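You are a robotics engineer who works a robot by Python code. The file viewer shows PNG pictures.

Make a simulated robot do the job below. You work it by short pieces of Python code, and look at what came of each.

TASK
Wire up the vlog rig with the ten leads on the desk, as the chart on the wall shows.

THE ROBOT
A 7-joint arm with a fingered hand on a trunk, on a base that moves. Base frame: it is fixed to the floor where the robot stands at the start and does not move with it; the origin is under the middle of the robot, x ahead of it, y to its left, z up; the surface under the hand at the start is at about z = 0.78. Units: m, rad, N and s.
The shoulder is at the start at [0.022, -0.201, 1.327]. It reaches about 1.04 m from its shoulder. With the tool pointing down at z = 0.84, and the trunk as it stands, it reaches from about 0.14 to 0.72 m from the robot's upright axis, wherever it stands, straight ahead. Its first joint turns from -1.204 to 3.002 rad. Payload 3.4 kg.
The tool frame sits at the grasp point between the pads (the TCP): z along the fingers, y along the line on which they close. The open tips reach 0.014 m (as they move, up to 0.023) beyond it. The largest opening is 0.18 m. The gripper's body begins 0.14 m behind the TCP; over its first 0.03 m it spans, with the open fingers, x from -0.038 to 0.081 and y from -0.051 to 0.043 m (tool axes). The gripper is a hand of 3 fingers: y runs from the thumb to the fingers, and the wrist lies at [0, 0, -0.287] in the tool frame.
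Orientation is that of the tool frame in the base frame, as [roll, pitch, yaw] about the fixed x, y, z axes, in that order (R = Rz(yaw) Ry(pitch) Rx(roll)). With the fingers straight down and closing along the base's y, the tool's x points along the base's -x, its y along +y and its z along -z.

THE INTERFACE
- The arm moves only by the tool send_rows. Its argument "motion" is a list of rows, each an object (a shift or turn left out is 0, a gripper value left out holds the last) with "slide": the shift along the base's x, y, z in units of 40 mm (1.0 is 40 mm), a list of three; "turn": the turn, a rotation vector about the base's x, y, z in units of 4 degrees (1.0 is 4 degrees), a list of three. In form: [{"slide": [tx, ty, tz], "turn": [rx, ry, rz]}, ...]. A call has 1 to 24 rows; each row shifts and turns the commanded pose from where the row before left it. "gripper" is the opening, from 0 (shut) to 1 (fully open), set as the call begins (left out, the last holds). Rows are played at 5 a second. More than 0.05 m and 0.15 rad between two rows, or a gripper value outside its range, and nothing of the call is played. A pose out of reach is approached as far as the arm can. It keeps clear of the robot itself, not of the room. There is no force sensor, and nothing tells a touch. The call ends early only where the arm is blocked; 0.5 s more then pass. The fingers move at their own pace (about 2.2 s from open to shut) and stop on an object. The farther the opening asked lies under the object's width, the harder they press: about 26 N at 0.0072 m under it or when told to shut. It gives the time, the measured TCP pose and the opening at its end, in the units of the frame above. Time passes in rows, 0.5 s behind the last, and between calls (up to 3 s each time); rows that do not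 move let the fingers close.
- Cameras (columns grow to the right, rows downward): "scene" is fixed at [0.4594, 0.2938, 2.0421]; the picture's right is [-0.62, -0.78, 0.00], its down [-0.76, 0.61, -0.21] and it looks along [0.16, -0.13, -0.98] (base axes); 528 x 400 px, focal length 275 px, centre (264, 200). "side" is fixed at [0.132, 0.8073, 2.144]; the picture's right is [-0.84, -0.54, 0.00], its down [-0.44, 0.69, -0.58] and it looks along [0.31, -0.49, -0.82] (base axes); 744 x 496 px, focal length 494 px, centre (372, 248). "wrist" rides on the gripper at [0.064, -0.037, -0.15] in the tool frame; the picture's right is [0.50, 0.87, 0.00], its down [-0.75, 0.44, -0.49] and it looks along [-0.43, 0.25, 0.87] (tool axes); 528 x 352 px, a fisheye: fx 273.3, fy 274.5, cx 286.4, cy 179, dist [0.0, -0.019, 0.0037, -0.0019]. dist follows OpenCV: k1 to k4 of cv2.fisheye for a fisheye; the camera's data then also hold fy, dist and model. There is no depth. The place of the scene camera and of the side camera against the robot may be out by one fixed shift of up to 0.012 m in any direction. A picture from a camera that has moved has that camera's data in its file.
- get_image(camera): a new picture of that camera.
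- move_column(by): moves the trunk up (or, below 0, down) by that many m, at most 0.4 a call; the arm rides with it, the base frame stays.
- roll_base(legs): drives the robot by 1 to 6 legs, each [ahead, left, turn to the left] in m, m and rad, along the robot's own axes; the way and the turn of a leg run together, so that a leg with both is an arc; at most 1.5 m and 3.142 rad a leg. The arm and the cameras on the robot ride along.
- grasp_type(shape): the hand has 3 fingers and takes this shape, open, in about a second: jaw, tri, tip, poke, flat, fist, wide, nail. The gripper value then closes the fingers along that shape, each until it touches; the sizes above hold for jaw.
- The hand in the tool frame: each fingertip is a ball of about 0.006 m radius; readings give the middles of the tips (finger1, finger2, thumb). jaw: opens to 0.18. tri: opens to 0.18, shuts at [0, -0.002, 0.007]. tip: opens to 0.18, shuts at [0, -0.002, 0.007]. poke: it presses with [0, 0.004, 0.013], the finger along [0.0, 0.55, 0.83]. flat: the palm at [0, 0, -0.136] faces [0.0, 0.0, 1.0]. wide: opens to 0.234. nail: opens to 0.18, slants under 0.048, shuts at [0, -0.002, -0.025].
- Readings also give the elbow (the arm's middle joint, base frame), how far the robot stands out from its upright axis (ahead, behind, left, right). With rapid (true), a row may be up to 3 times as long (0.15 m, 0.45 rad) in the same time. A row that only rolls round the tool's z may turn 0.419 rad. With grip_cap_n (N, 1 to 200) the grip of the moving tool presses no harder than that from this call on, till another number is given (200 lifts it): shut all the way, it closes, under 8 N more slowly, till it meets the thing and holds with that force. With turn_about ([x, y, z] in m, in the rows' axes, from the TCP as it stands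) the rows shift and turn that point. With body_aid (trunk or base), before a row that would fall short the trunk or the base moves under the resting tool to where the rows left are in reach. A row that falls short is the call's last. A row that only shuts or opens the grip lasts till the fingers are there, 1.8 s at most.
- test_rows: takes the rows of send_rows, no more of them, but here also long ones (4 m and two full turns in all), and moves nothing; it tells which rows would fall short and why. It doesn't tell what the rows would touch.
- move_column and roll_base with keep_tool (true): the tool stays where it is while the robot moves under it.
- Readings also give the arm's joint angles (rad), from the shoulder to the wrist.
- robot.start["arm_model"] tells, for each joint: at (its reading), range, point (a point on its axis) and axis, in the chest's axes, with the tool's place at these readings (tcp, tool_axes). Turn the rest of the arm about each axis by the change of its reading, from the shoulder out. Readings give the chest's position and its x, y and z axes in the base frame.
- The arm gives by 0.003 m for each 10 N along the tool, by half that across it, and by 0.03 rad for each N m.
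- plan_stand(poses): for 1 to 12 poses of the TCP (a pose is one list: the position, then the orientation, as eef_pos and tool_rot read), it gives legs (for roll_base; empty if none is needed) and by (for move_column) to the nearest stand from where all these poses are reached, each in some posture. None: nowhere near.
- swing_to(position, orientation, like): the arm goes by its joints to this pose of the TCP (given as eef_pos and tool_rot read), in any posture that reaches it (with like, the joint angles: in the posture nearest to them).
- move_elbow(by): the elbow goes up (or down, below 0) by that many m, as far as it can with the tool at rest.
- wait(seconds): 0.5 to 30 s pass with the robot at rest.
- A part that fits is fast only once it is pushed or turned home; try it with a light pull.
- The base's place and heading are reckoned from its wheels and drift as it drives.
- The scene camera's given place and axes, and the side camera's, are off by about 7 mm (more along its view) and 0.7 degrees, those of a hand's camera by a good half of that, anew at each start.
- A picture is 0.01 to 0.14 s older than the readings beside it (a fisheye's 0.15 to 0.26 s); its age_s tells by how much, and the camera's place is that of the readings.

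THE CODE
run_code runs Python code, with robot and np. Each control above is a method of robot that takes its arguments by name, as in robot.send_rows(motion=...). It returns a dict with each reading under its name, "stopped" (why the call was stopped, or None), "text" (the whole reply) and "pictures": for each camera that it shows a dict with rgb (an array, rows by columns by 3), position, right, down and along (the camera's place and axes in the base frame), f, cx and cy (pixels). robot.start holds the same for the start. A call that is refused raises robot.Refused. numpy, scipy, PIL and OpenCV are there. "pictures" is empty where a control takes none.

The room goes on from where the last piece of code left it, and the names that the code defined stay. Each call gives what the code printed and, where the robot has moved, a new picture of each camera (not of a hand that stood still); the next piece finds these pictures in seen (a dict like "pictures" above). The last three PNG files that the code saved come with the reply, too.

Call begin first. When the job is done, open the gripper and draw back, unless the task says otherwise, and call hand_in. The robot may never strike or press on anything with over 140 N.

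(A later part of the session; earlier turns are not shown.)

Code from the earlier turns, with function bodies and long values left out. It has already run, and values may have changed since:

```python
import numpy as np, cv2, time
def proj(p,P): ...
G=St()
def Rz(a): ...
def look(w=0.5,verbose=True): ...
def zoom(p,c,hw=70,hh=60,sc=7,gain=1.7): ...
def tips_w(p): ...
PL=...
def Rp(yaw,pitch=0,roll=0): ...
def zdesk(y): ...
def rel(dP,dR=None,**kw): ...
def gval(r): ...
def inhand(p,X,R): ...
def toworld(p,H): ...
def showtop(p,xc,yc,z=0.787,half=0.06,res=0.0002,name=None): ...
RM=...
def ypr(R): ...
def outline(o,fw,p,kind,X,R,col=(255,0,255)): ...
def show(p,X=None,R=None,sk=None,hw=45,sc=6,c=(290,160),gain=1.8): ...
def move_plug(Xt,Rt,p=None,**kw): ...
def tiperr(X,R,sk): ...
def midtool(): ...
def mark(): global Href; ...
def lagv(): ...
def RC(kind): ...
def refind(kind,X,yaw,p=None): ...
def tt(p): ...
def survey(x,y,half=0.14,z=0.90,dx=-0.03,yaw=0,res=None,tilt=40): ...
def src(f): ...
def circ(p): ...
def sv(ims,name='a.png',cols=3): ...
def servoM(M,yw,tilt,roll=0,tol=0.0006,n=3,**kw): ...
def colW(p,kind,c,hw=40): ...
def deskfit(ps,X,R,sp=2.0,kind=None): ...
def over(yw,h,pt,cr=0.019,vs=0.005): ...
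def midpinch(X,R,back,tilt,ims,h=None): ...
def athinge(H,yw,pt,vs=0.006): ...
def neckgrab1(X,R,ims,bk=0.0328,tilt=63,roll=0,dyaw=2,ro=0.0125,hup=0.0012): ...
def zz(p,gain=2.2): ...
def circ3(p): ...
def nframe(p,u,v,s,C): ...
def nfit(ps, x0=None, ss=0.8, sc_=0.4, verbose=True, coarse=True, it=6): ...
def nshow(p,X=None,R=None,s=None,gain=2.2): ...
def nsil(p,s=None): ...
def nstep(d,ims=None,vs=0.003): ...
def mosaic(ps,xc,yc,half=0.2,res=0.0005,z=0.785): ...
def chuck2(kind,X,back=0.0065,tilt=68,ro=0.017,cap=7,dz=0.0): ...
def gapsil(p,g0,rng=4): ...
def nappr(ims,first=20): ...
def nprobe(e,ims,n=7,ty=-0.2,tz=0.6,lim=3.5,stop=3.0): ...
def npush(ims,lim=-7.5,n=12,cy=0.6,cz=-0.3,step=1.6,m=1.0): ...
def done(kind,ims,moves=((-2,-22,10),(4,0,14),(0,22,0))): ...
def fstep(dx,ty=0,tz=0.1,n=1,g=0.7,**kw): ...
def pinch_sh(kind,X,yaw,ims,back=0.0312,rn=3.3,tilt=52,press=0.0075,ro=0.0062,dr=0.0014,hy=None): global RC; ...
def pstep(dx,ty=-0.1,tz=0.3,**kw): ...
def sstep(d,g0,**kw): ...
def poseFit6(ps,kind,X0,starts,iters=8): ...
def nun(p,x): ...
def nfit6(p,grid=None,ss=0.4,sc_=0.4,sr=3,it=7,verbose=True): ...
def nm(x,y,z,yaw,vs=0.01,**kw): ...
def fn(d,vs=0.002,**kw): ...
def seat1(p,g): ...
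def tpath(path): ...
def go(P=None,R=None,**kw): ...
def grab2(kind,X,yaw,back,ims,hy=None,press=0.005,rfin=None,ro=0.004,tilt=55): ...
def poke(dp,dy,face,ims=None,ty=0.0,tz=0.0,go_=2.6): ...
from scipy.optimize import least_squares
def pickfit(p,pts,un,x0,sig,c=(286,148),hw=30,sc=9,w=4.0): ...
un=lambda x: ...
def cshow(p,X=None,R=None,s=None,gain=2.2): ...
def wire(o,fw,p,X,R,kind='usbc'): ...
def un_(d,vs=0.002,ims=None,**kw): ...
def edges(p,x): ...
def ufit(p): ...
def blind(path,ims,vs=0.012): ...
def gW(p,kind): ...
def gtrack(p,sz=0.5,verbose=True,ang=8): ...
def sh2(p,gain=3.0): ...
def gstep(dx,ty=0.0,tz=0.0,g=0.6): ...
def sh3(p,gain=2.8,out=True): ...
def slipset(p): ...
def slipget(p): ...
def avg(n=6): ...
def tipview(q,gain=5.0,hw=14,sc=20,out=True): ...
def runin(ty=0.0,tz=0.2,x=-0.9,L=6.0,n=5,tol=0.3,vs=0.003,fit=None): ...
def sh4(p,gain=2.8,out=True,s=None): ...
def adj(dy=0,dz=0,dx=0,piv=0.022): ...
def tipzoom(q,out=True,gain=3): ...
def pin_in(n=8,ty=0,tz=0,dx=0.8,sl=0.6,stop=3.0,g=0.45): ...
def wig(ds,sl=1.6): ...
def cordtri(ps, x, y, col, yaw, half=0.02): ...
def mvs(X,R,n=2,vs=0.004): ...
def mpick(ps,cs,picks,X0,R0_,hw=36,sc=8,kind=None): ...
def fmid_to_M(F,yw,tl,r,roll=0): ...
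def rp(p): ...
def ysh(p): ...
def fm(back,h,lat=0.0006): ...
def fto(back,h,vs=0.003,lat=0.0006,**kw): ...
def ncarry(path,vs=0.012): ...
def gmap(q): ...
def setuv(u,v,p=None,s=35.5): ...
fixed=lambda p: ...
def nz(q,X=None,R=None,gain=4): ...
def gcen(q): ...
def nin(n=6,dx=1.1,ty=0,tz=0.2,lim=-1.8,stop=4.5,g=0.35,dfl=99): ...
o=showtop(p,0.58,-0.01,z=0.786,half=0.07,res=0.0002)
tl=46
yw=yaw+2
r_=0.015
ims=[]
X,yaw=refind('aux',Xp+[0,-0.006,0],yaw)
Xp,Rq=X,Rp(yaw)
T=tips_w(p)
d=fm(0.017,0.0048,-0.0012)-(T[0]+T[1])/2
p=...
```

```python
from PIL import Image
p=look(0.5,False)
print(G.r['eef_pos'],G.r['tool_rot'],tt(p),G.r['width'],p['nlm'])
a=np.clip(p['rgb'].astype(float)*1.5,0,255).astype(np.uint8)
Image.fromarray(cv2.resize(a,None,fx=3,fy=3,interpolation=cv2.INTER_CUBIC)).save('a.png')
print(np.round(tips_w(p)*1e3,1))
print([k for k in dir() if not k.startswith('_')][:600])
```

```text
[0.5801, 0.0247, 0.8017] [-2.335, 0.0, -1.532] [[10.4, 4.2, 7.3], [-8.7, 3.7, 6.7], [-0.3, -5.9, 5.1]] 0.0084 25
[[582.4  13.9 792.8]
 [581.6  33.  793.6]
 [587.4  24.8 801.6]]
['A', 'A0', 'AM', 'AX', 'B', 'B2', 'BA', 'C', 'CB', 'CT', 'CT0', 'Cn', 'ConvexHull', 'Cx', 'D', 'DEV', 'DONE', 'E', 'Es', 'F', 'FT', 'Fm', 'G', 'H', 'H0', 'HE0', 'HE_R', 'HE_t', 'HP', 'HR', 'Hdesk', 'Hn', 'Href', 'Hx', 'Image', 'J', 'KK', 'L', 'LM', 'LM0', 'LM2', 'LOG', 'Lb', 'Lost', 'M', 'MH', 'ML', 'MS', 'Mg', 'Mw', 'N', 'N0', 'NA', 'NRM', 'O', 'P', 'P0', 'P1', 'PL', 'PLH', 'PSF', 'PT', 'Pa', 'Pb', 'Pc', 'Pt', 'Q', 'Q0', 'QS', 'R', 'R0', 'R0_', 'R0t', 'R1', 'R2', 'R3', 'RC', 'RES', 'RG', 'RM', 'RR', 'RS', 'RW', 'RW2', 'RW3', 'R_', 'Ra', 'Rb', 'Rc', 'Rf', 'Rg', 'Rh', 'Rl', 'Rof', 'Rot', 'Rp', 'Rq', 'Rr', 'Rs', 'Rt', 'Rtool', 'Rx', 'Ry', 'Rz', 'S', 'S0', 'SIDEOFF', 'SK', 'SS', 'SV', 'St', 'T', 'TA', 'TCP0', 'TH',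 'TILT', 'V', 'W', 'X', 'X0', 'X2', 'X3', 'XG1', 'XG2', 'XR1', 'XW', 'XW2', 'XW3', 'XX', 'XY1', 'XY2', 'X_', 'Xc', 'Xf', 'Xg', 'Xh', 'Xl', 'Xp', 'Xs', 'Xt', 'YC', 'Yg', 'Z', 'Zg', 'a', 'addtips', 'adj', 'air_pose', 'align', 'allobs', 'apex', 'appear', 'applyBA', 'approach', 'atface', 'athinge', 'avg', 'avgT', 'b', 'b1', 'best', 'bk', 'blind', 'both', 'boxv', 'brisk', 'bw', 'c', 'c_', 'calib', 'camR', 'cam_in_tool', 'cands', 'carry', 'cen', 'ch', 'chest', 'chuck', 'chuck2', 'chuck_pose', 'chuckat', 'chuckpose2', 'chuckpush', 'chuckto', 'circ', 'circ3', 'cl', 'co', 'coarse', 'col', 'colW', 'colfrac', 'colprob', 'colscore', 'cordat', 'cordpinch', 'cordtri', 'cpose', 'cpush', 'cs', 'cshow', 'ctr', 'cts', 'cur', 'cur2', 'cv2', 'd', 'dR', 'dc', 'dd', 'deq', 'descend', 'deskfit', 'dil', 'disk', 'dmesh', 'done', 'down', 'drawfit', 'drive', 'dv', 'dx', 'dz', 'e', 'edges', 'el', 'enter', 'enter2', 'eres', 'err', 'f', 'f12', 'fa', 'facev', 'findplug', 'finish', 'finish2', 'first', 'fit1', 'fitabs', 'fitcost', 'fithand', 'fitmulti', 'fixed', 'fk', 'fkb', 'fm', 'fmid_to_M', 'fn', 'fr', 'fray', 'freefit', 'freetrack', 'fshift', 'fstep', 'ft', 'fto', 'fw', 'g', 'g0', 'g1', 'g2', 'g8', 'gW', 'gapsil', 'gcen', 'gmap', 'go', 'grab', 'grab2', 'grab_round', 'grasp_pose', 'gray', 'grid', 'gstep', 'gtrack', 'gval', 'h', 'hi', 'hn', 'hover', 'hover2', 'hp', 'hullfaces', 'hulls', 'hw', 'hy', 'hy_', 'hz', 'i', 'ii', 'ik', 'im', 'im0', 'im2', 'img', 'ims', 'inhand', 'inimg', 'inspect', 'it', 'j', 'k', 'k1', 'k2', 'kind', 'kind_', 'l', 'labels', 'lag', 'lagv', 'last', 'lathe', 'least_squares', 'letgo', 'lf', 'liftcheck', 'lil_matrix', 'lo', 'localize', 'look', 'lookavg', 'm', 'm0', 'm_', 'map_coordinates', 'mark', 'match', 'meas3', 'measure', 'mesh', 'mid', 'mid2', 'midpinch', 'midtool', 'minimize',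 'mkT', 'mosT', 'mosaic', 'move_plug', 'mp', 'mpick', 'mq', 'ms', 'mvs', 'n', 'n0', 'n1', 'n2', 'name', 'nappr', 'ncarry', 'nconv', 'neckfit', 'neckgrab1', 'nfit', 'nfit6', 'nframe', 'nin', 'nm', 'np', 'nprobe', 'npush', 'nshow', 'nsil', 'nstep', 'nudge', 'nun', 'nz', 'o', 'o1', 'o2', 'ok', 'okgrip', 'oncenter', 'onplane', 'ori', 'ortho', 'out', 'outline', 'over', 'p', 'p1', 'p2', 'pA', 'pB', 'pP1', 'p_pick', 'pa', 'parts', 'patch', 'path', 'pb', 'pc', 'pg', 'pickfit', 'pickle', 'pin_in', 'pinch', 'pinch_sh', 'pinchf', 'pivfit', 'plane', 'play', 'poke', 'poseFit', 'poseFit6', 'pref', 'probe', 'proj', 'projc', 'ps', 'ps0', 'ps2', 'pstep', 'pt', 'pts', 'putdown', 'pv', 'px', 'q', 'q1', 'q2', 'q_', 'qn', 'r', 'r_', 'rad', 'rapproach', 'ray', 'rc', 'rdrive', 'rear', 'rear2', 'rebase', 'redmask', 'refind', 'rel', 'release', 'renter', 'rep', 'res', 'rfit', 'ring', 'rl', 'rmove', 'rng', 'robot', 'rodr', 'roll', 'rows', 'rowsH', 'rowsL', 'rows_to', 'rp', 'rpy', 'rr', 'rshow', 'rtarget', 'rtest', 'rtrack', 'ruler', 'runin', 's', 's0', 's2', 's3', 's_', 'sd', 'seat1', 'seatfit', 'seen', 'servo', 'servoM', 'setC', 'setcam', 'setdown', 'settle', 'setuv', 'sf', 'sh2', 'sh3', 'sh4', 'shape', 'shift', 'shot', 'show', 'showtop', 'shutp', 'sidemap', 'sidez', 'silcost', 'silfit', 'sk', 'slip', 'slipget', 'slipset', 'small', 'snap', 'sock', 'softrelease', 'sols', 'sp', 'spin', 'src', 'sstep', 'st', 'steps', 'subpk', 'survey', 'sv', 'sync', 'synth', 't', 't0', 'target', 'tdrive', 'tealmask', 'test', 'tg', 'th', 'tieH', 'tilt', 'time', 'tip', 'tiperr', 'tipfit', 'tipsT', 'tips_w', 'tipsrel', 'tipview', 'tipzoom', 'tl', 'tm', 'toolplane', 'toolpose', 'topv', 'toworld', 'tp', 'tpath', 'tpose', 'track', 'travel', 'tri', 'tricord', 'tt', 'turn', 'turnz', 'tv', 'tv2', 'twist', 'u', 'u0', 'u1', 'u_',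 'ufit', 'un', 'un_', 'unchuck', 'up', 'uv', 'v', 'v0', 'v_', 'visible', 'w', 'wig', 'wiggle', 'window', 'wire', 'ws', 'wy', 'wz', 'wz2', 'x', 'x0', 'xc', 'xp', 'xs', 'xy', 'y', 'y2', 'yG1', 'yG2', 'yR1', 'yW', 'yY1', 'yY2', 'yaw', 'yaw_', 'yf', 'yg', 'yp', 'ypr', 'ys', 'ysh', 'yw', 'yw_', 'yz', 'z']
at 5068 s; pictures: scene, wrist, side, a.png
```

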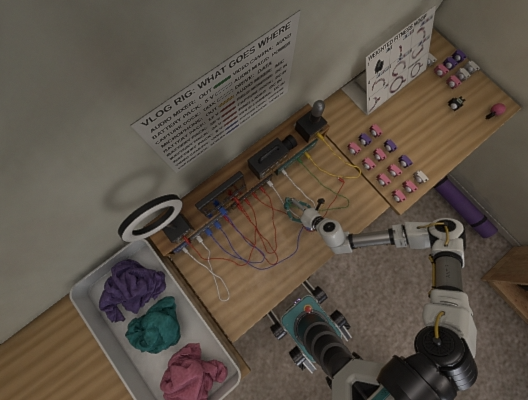

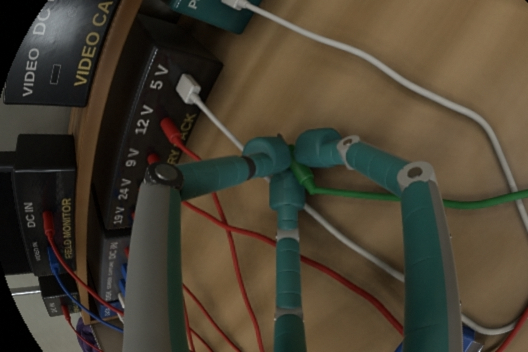

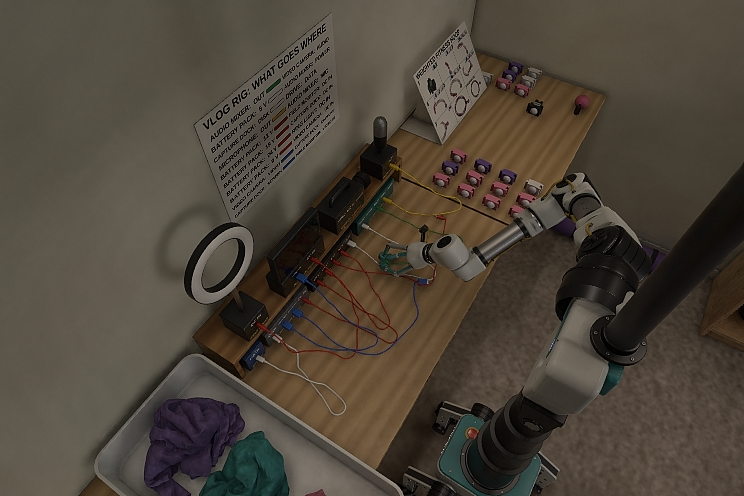

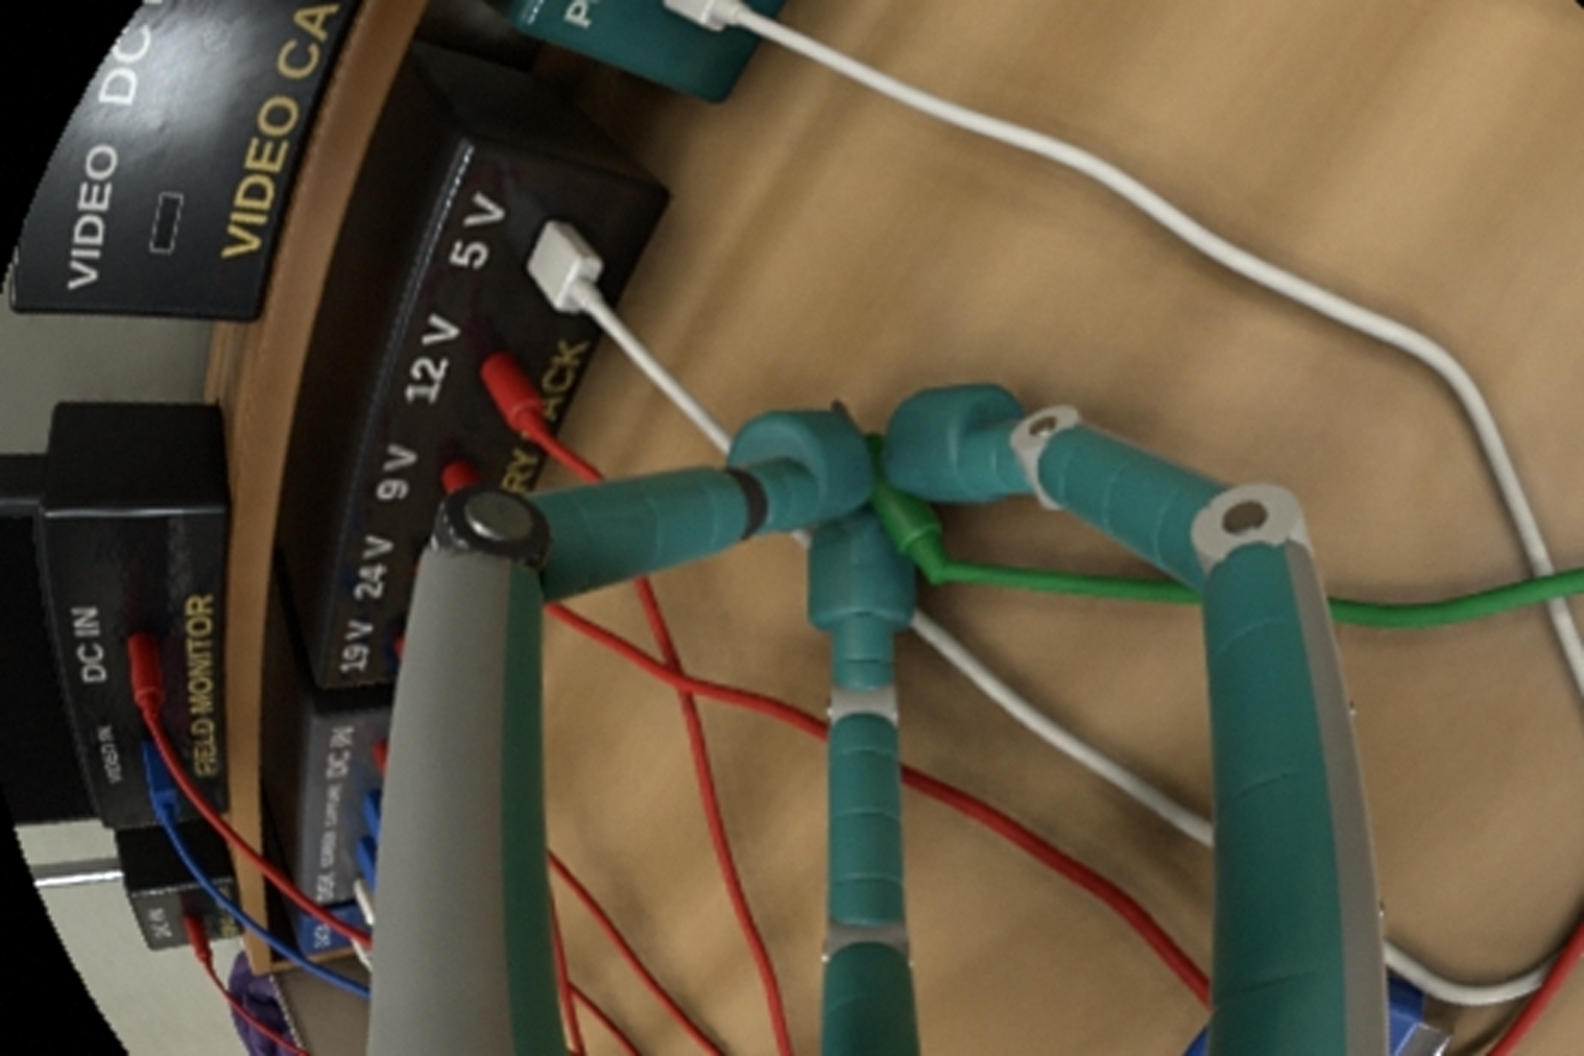

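```python
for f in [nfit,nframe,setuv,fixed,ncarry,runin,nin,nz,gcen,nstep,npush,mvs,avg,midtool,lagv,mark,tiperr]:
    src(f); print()
print(RM['aux'],PL['aux'],RM['dc'],PL['dc'],RC('aux'),RC('dc'))
```

```text
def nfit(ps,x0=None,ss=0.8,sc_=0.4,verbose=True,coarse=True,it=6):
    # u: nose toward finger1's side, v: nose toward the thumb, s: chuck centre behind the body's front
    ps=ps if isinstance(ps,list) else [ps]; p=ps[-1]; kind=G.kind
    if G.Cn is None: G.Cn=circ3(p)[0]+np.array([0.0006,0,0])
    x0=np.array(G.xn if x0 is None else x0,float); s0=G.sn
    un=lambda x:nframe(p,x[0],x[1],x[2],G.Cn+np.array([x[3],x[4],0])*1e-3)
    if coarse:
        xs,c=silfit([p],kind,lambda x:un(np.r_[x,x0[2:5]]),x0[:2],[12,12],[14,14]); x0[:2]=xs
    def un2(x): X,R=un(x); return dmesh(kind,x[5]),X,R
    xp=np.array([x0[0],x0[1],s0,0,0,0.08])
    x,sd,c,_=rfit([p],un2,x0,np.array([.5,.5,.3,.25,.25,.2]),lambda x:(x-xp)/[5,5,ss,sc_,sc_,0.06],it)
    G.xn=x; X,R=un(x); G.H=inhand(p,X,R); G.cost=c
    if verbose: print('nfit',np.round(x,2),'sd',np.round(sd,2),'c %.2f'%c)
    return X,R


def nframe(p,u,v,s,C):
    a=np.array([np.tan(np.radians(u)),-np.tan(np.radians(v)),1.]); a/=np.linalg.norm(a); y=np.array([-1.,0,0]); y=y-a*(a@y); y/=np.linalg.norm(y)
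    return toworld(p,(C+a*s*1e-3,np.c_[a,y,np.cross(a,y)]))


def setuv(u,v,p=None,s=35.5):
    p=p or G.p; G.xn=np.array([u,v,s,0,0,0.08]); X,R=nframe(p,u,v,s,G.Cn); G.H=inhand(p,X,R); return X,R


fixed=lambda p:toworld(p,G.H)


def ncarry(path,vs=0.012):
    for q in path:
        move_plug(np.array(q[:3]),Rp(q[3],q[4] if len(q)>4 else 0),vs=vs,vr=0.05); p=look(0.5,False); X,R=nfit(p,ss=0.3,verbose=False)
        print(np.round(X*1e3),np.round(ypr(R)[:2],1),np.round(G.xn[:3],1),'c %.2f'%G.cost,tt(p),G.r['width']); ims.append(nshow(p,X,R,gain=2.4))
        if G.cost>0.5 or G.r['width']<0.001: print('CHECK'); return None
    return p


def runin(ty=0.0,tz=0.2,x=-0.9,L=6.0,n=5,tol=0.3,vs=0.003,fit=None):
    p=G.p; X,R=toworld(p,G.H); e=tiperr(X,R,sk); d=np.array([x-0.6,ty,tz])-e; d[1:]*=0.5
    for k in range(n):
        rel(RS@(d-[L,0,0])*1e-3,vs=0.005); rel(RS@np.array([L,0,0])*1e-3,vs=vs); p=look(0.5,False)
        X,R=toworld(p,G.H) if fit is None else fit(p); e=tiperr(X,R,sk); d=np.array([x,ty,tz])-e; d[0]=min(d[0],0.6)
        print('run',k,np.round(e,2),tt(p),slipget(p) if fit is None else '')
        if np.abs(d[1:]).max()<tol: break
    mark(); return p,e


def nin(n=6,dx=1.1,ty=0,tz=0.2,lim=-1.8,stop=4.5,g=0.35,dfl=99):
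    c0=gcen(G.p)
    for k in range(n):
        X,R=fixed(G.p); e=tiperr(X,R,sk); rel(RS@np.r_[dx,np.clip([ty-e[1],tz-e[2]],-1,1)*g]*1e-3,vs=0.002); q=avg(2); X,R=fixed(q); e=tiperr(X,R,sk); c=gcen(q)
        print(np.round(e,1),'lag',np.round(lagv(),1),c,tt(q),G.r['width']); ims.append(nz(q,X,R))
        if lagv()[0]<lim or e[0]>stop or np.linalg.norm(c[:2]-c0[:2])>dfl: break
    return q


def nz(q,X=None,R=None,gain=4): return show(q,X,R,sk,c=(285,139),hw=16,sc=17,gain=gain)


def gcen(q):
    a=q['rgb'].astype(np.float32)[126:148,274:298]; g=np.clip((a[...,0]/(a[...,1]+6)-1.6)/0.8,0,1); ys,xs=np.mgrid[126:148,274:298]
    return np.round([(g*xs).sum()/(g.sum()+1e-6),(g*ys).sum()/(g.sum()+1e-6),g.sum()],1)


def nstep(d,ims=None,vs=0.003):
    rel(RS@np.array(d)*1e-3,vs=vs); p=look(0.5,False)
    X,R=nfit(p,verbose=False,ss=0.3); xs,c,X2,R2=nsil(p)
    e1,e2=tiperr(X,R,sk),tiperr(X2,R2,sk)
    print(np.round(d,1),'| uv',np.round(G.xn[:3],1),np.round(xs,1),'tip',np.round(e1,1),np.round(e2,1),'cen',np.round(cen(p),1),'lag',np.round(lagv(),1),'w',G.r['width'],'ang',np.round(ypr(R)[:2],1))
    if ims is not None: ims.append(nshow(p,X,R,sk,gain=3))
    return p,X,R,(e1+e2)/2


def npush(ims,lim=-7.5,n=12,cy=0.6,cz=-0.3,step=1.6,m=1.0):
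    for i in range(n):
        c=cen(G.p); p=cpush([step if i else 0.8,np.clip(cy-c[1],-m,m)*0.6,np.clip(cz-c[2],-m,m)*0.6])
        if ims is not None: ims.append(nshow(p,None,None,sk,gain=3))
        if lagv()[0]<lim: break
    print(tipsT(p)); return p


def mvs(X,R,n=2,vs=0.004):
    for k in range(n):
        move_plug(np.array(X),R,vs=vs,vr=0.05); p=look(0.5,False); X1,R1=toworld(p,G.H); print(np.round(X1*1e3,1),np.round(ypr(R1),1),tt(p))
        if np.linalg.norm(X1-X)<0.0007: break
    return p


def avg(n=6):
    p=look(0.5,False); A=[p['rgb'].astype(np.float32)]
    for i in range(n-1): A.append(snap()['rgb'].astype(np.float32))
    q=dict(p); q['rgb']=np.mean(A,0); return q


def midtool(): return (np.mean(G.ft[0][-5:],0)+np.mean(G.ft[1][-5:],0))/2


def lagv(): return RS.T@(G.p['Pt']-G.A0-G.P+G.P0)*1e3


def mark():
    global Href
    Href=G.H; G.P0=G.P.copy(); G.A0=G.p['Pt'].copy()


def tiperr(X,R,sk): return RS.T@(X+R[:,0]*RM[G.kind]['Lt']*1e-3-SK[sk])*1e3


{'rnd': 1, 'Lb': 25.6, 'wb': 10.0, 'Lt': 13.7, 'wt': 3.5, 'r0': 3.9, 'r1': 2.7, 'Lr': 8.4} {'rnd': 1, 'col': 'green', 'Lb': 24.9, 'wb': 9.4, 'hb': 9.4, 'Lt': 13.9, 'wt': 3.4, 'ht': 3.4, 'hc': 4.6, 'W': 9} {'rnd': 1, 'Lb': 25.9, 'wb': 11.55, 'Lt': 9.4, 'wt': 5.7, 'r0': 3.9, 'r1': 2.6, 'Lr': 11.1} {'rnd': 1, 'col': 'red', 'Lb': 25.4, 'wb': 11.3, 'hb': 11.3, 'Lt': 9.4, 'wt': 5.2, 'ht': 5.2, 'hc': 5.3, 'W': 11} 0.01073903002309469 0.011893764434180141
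at 5068 s; pictures: none, as the robot has not moved
```

```python
sk='cam_aud'; G.kind='aux'
def gcen_g(q):
    a=q['rgb'].astype(np.float32)[126:148,274:298]; g=np.clip(((a[...,1]-a[...,2])/(a[...,1]+4)-0.2)/0.15,0,1)*(a[...,1]>a[...,0]); ys,xs=np.mgrid[126:148,274:298]
    return np.round([(g*xs).sum()/(g.sum()+1e-6),(g*ys).sum()/(g.sum()+1e-6),g.sum()],1)
gcen_r=gcen; gcen=gcen_g
q=avg(4); X=np.array([0.597,0.023,0.792]); R=Rp(-10)
o,fw,_=zoom(q,(296,164),40,40,12,2.2)
o2=o.copy(); outline(o2,fw,q,'aux',X,R,(255,255,255))
sv([o,o2],cols=2)
```

```text
at 5068 s; pictures: scene, wrist, side, a.png
```

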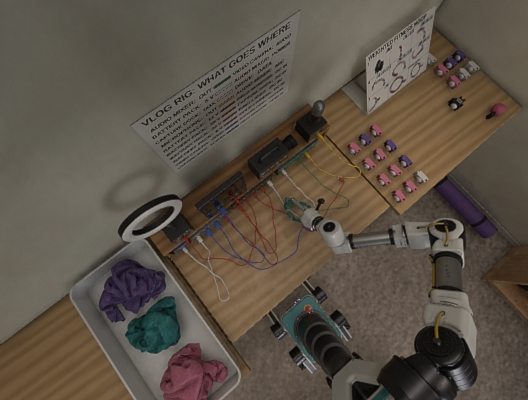

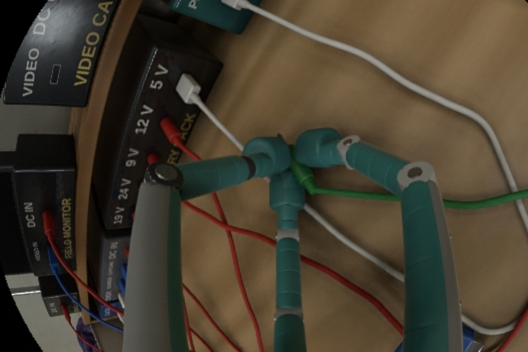

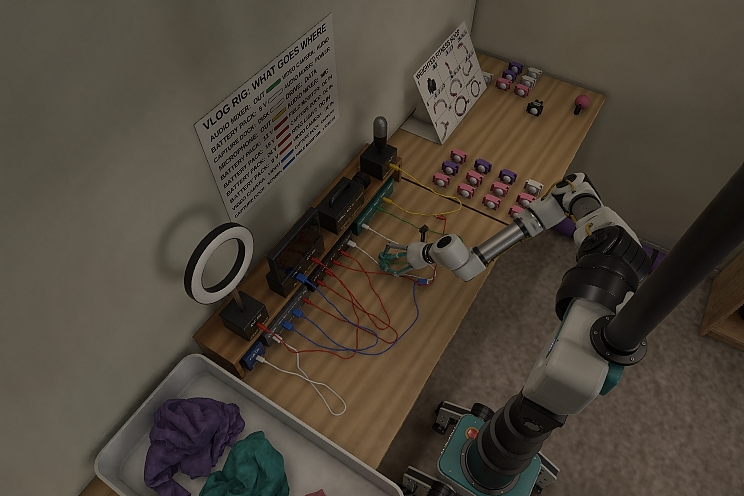

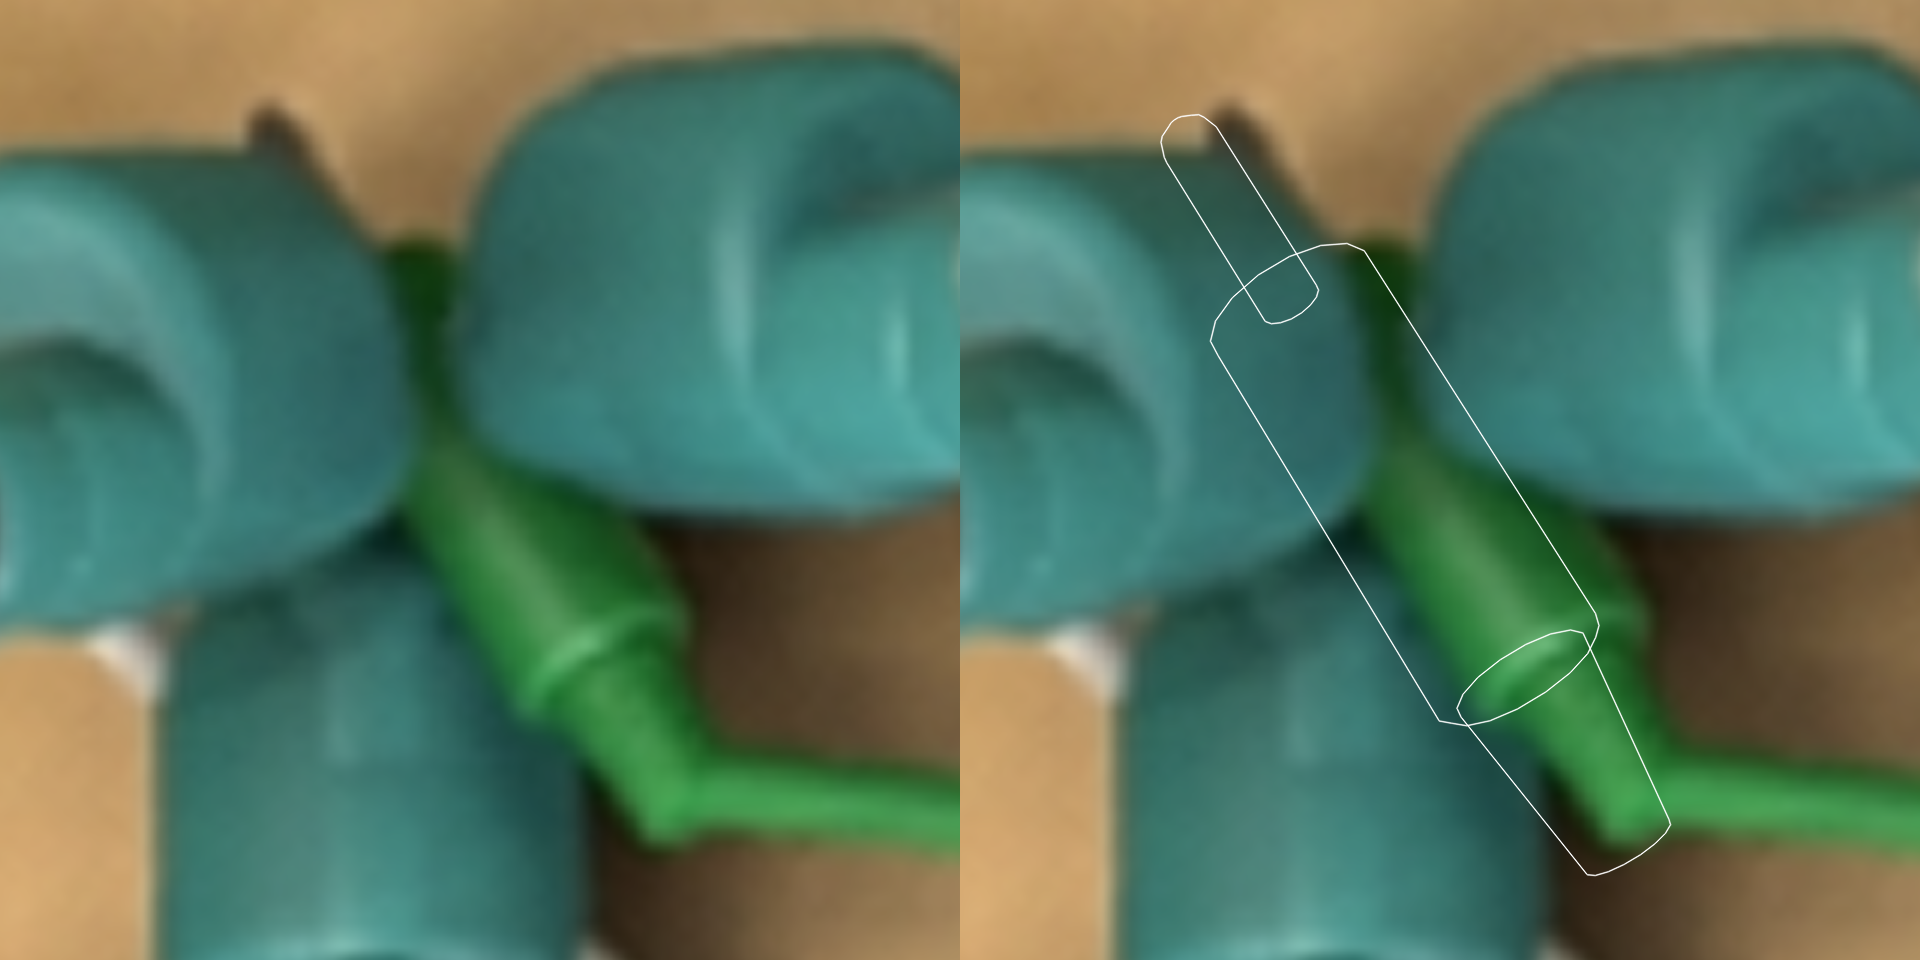

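```python
T=tips_w(q)
_,fw,_=zoom(q,(296,164),40,40,12,1)
Q=np.array([[11.95,0,0],[-25.6,0,0],[-33.5,0,0]])*1e-3; U=np.array([[277,135],[603,668],[672,805.]])
def un(x): return X+x[:3]*1e-3,Rp(x[3],x[4])
def f(x):
    X1,R1=un(x); d=(T-X1)@R1*1e3; rr=np.hypot(d[:,1],d[:,2])
    return np.r_[((fw(proj(q,X1+Q@R1.T))-U)/8).ravel(),(rr-np.array([9.8,9.8,10.0]))/0.6,x[4]/8]
r=least_squares(f,[0,0,0,-10,0]); X1,R1=un(r.x); print(np.round(X1*1e3,1),np.round(r.x,1),np.round(r.fun,1),np.round((T-X1)@R1*1e3,1))
G.H=inhand(q,X1,R1)
o2=o.copy(); outline(o2,fw,q,'aux',X1,R1,(255,255,255))
sv([o2,showtop(q,0.56,0.10,half=0.096,res=0.0002)],cols=2)
```

```text
[595.2  21.  791.5] [ -1.8  -2.   -0.5 -10.8  -0.9] [-0.1 -0.  -0.4  0.8  0.3 -0.6 -0.8 -0.5  0.4 -0.1] [[-11.3  -9.3   1.1]
 [-15.7   9.3   1.8]
 [ -8.6   2.4   9.9]]
at 5068 s; pictures: a.png
```

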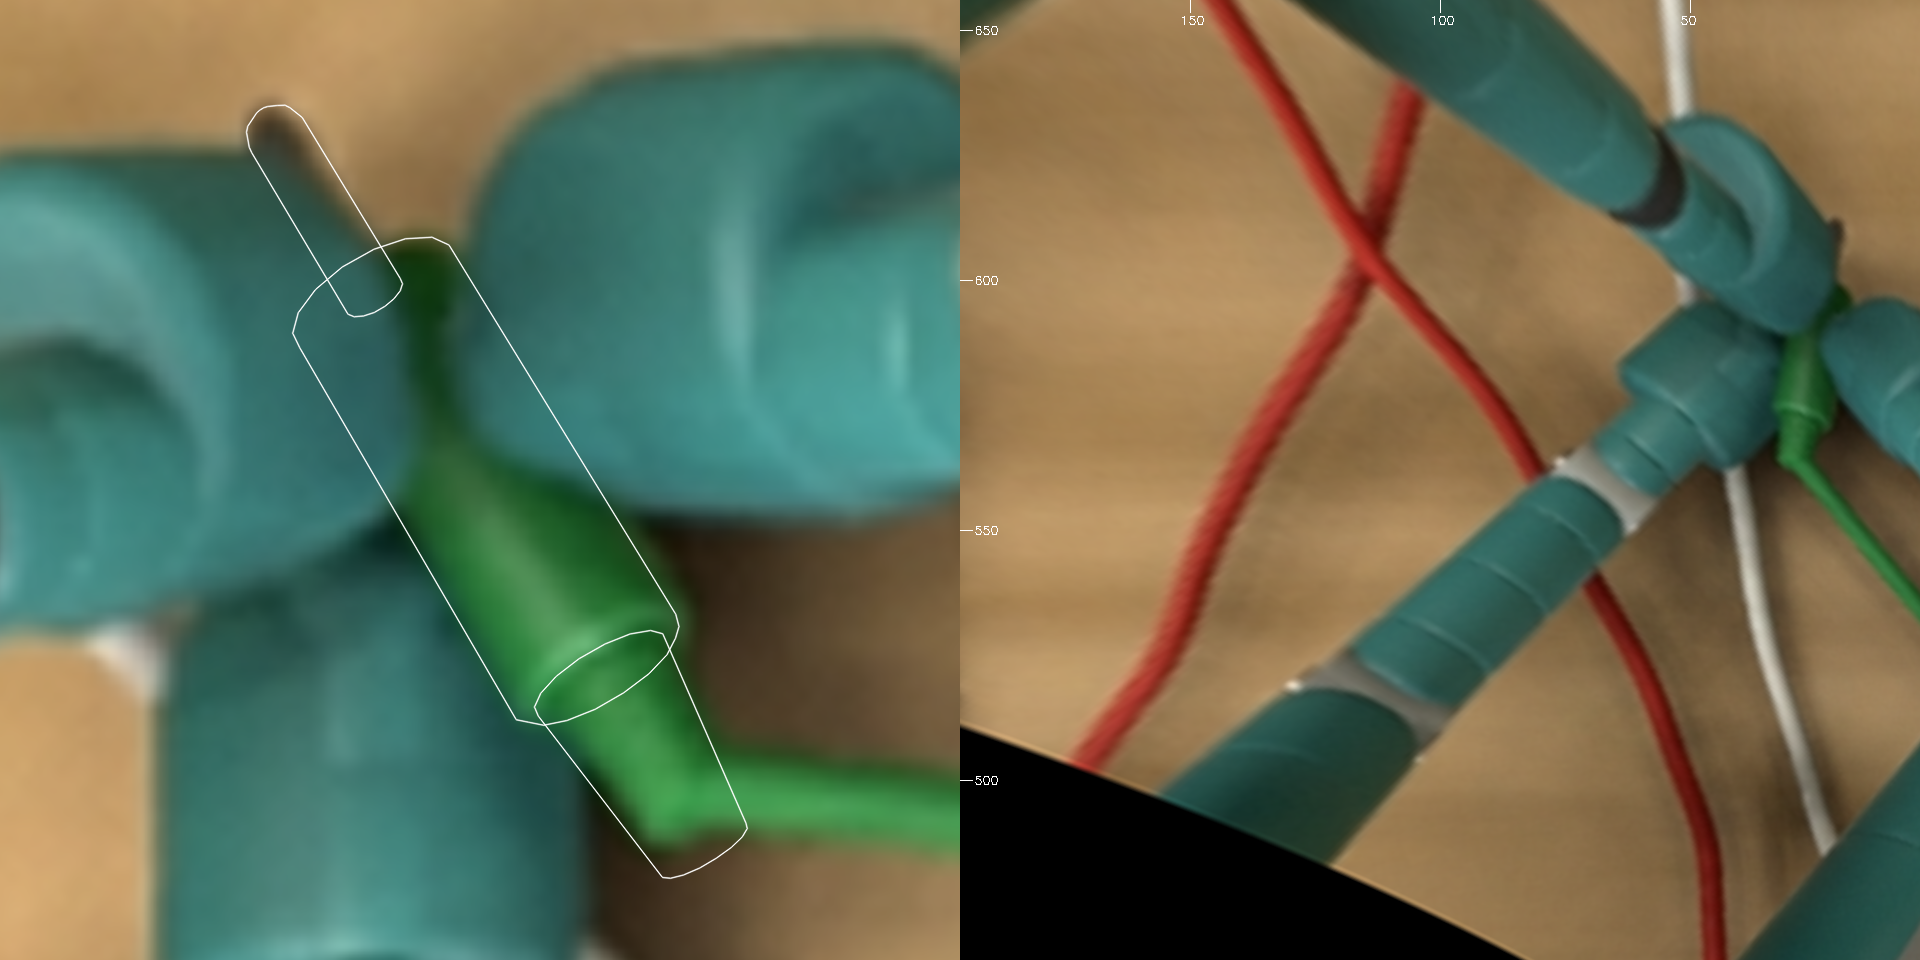

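```python
print(G.r['joint angles'])
ims=[]
for q_ in [(0.592,0.025,0.806,-8),(0.588,0.06,0.812,4),(0.588,0.10,0.812,14),(0.592,0.135,0.808,22)]:
    move_plug(np.array(q_[:3]),Rp(q_[3]),vs=0.008,vr=0.04); p=look(0.5,False); X,R=toworld(p,G.H); ims.append(show(p,X,R,gain=2.2,c=(296,164),hw=40,sc=6))
    print(np.round(X*1e3),np.round(ypr(R),1),tt(p),G.r['width'],G.r['joint angles'])
    if G.r['width']<0.005: break
sv(ims,cols=4)
```

```text
[0.559, 1.038, -1.405, 1.883, -0.155, -0.81, -1.583]
[592.  22. 807.] [-8.  -0.2 -0.4] [[10.4, 4.2, 7.3], [-8.7, 3.7, 6.7], [-0.3, -5.9, 5.1]] 0.0084 [0.569, 1.079, -1.408, 1.922, -0.159, -0.78, -1.613]
[588.  62. 810.] [4.  0.2 0.4] [[10.4, 4.2, 7.3], [-8.7, 3.7, 6.7], [-0.3, -5.9, 5.1]] 0.0084 [0.606, 1.098, -1.447, 1.915, -0.148, -0.599, -1.731]
[588. 100. 813.] [14.1 -0.2 -0.1] [[10.4, 4.2, 7.3], [-8.7, 3.7, 6.7], [-0.3, -5.9, 5.1]] 0.0084 [0.703, 1.086, -1.532, 1.906, -0.052, -0.485, -1.895]
[591. 135. 809.] [21.8 -0.  -0.1] [[10.4, 4.2, 7.3], [-8.7, 3.7, 6.7], [-0.3, -5.9, 5.1]] 0.0084 [0.789, 1.047, -1.614, 1.866, 0.019, -0.393, -2.012]
at 5076 s; pictures: scene, wrist, side, a.png
```

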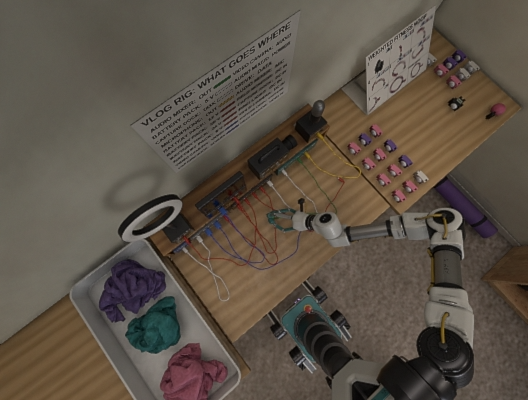

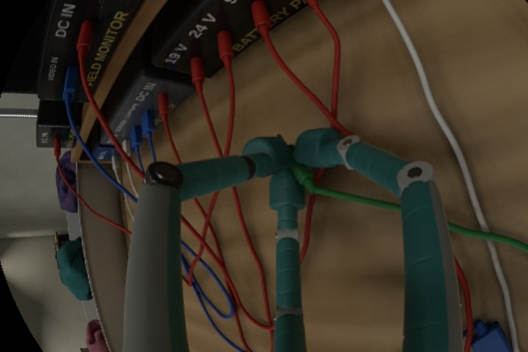

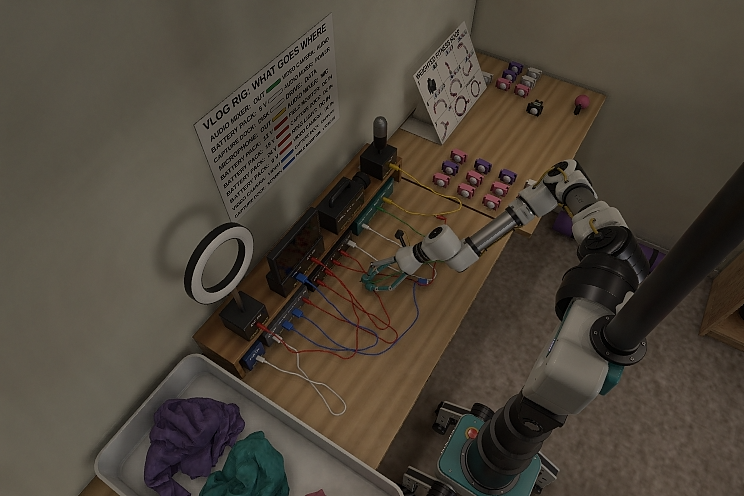

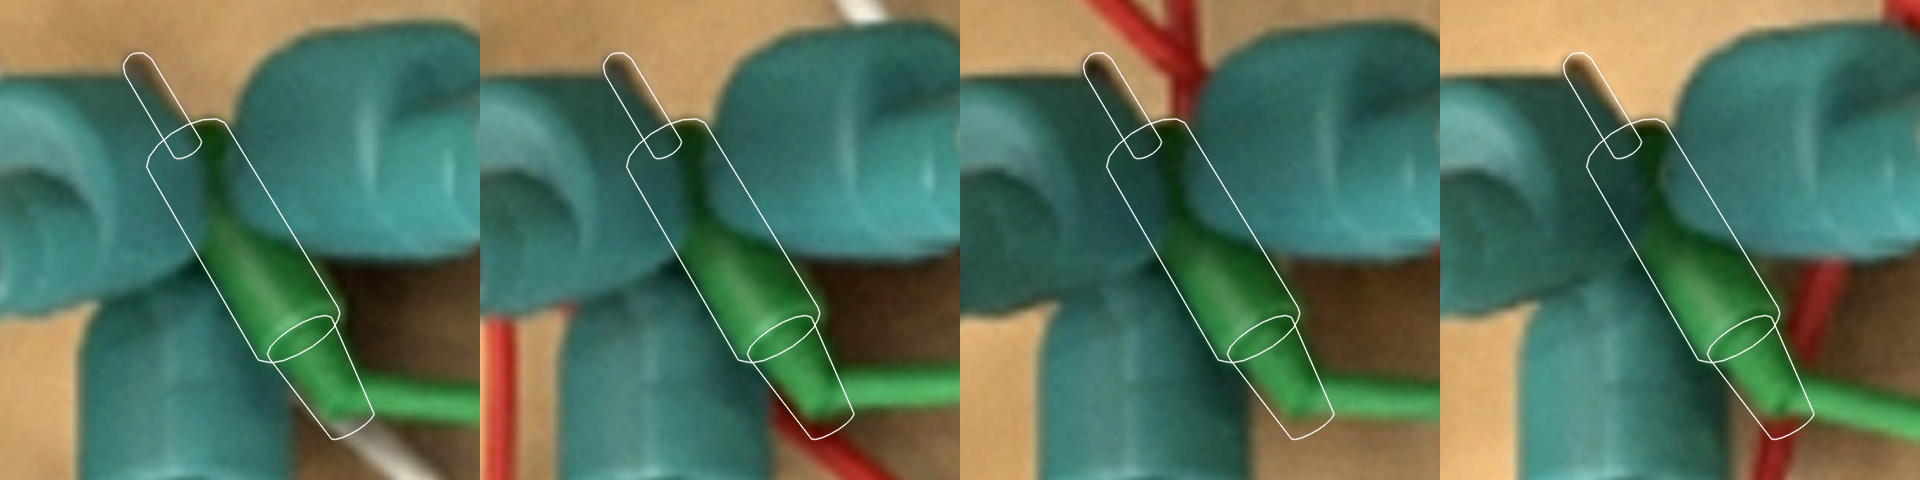

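```python
ims=[]; pp=[p]
for q_ in [(0.594,0.140,0.806,31),(0.596,0.142,0.802,39)]:
    move_plug(np.array(q_[:3]),Rp(q_[3]),vs=0.006,vr=0.03); p=look(0.5,False); X,R=toworld(p,G.H); pp.append(p)
    print(np.round(X*1e3),np.round(ypr(R),1),tt(p),G.r['width'],G.r['joint angles'])
o=showtop(p,0.57,0.11,half=0.096,res=0.0002,z=0.784)
sv([o,show(p,X,R,gain=2.2,c=(296,164),hw=80,sc=6)],cols=2)
```

```text
[595. 140. 805.] [31.1  0.1  0.2] [[10.4, 4.2, 7.3], [-8.7, 3.7, 6.7], [-0.3, -5.9, 5.1]] 0.0084 [0.955, 1.045, -1.787, 1.792, 0.15, -0.199, -2.164]
[596. 143. 802.] [39.1  0.1 -0. ] [[7.6, 4.4, 7.6], [-7.5, 5.4, 6.9], [-0.3, -8.4, 8.0]] 0.0053 [1.136, 1.014, -2.004, 1.712, 0.22, -0.026, -2.238]
at 5080 s; pictures: scene, wrist, side, a.png
```

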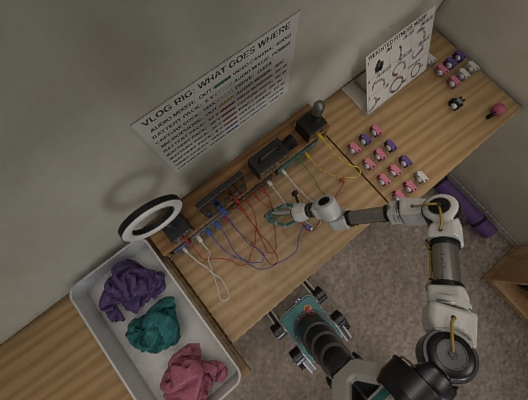

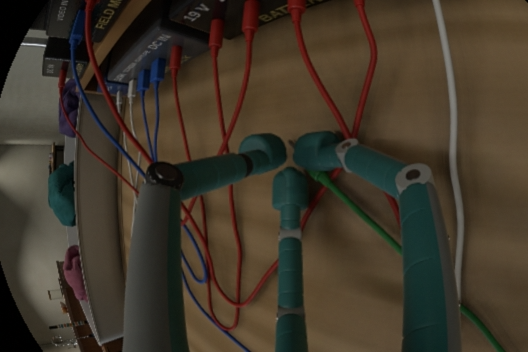

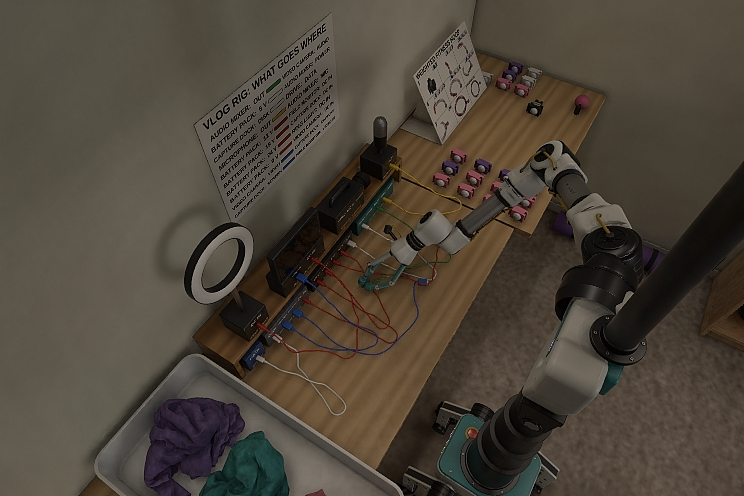

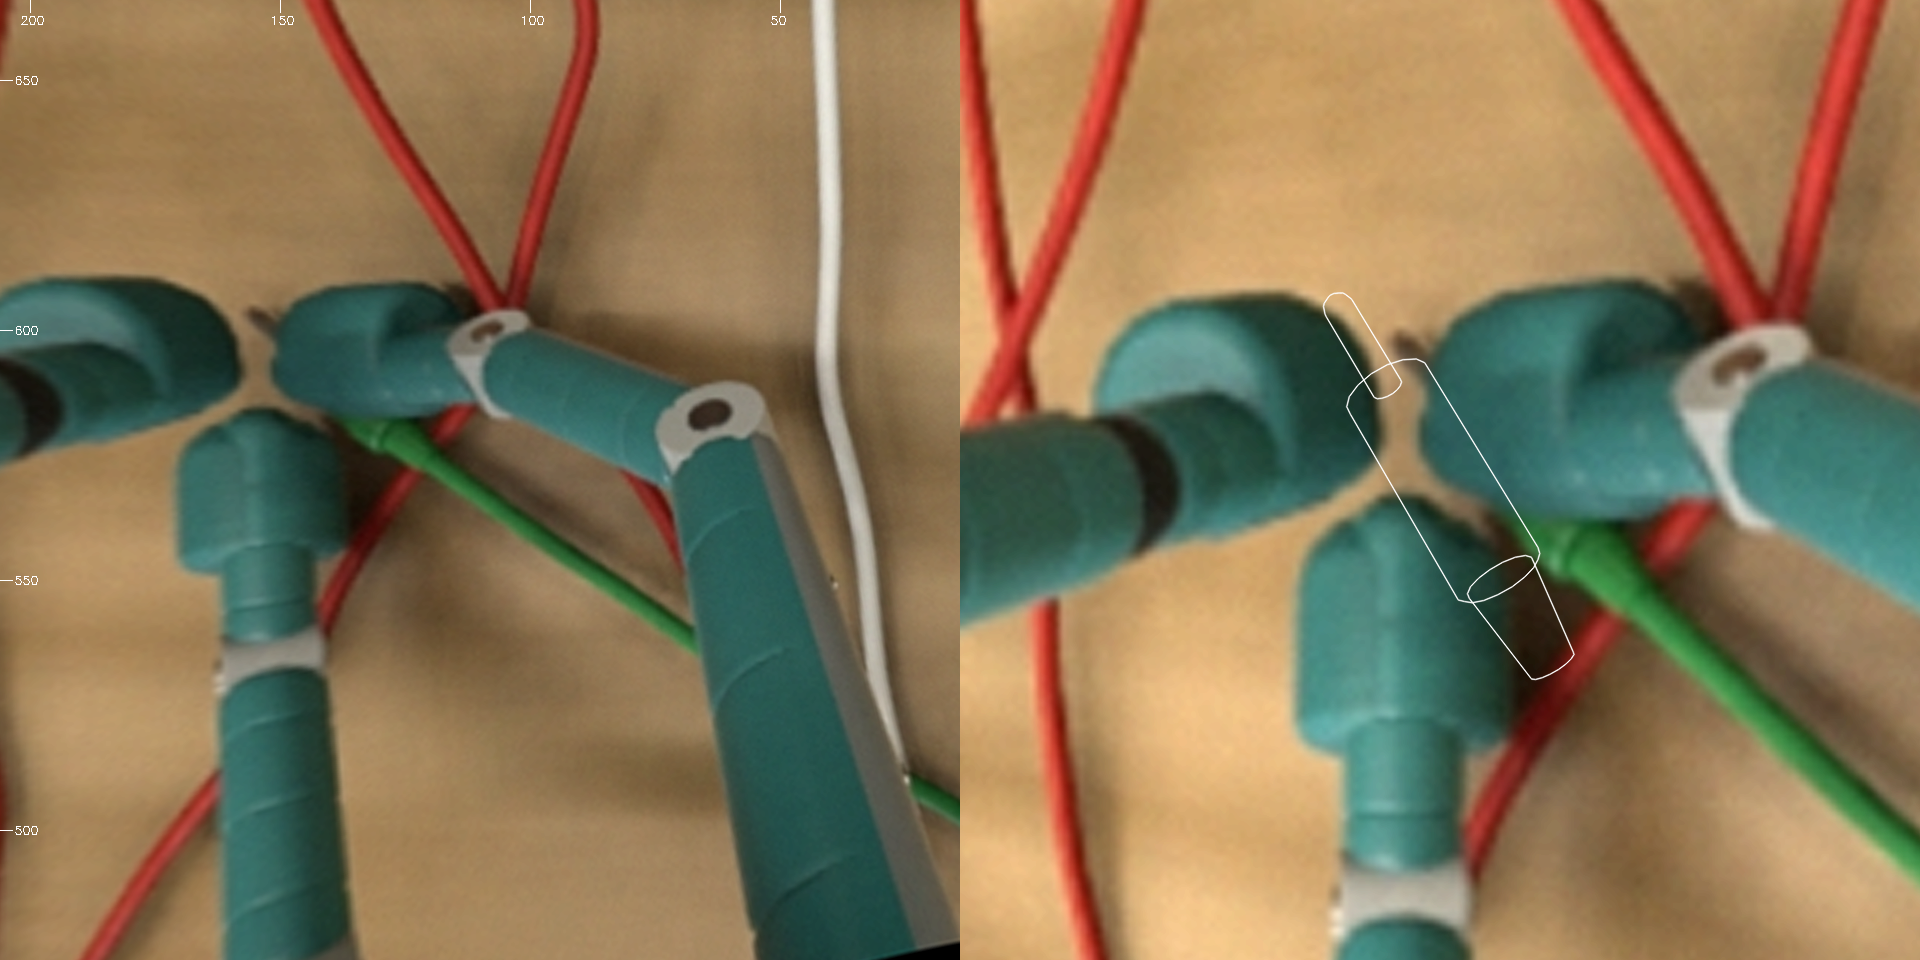

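```python
rel([-0.004,-0.004,0.03],Rz(-12),vs=0.01,vr=0.04,gripper=gval(0.03),grip_cap_n=200); p1=look(0.5,False); print(G.r['joint angles'])
rel([-0.01,-0.03,0.03],Rz(-20),vs=0.012,vr=0.05,gripper=gval(0.05)); p2=look(0.5,False); print(G.r['joint angles'])
o1=showtop(p2,0.57,0.11,half=0.096,res=0.0002,z=0.785)
o2=survey(0.50,-0.06,half=0.192,z=0.93,res=0.0004); p3=G.p; print(G.r['joint angles'])
sv([o1,o2],cols=2)
```

```text
[0.96, 1.089, -1.766, 1.89, 0.11, -0.309, -2.086]
[0.815, 1.122, -1.609, 2.066, -0.033, -0.698, -1.785]
nlm 17 elbow [0.0606, -0.2853, 1.2857]
[0.803, 1.504, -1.597, 2.407, 0.086, -0.908, -1.627]
at 5089 s; pictures: scene, wrist, side, a.png
```

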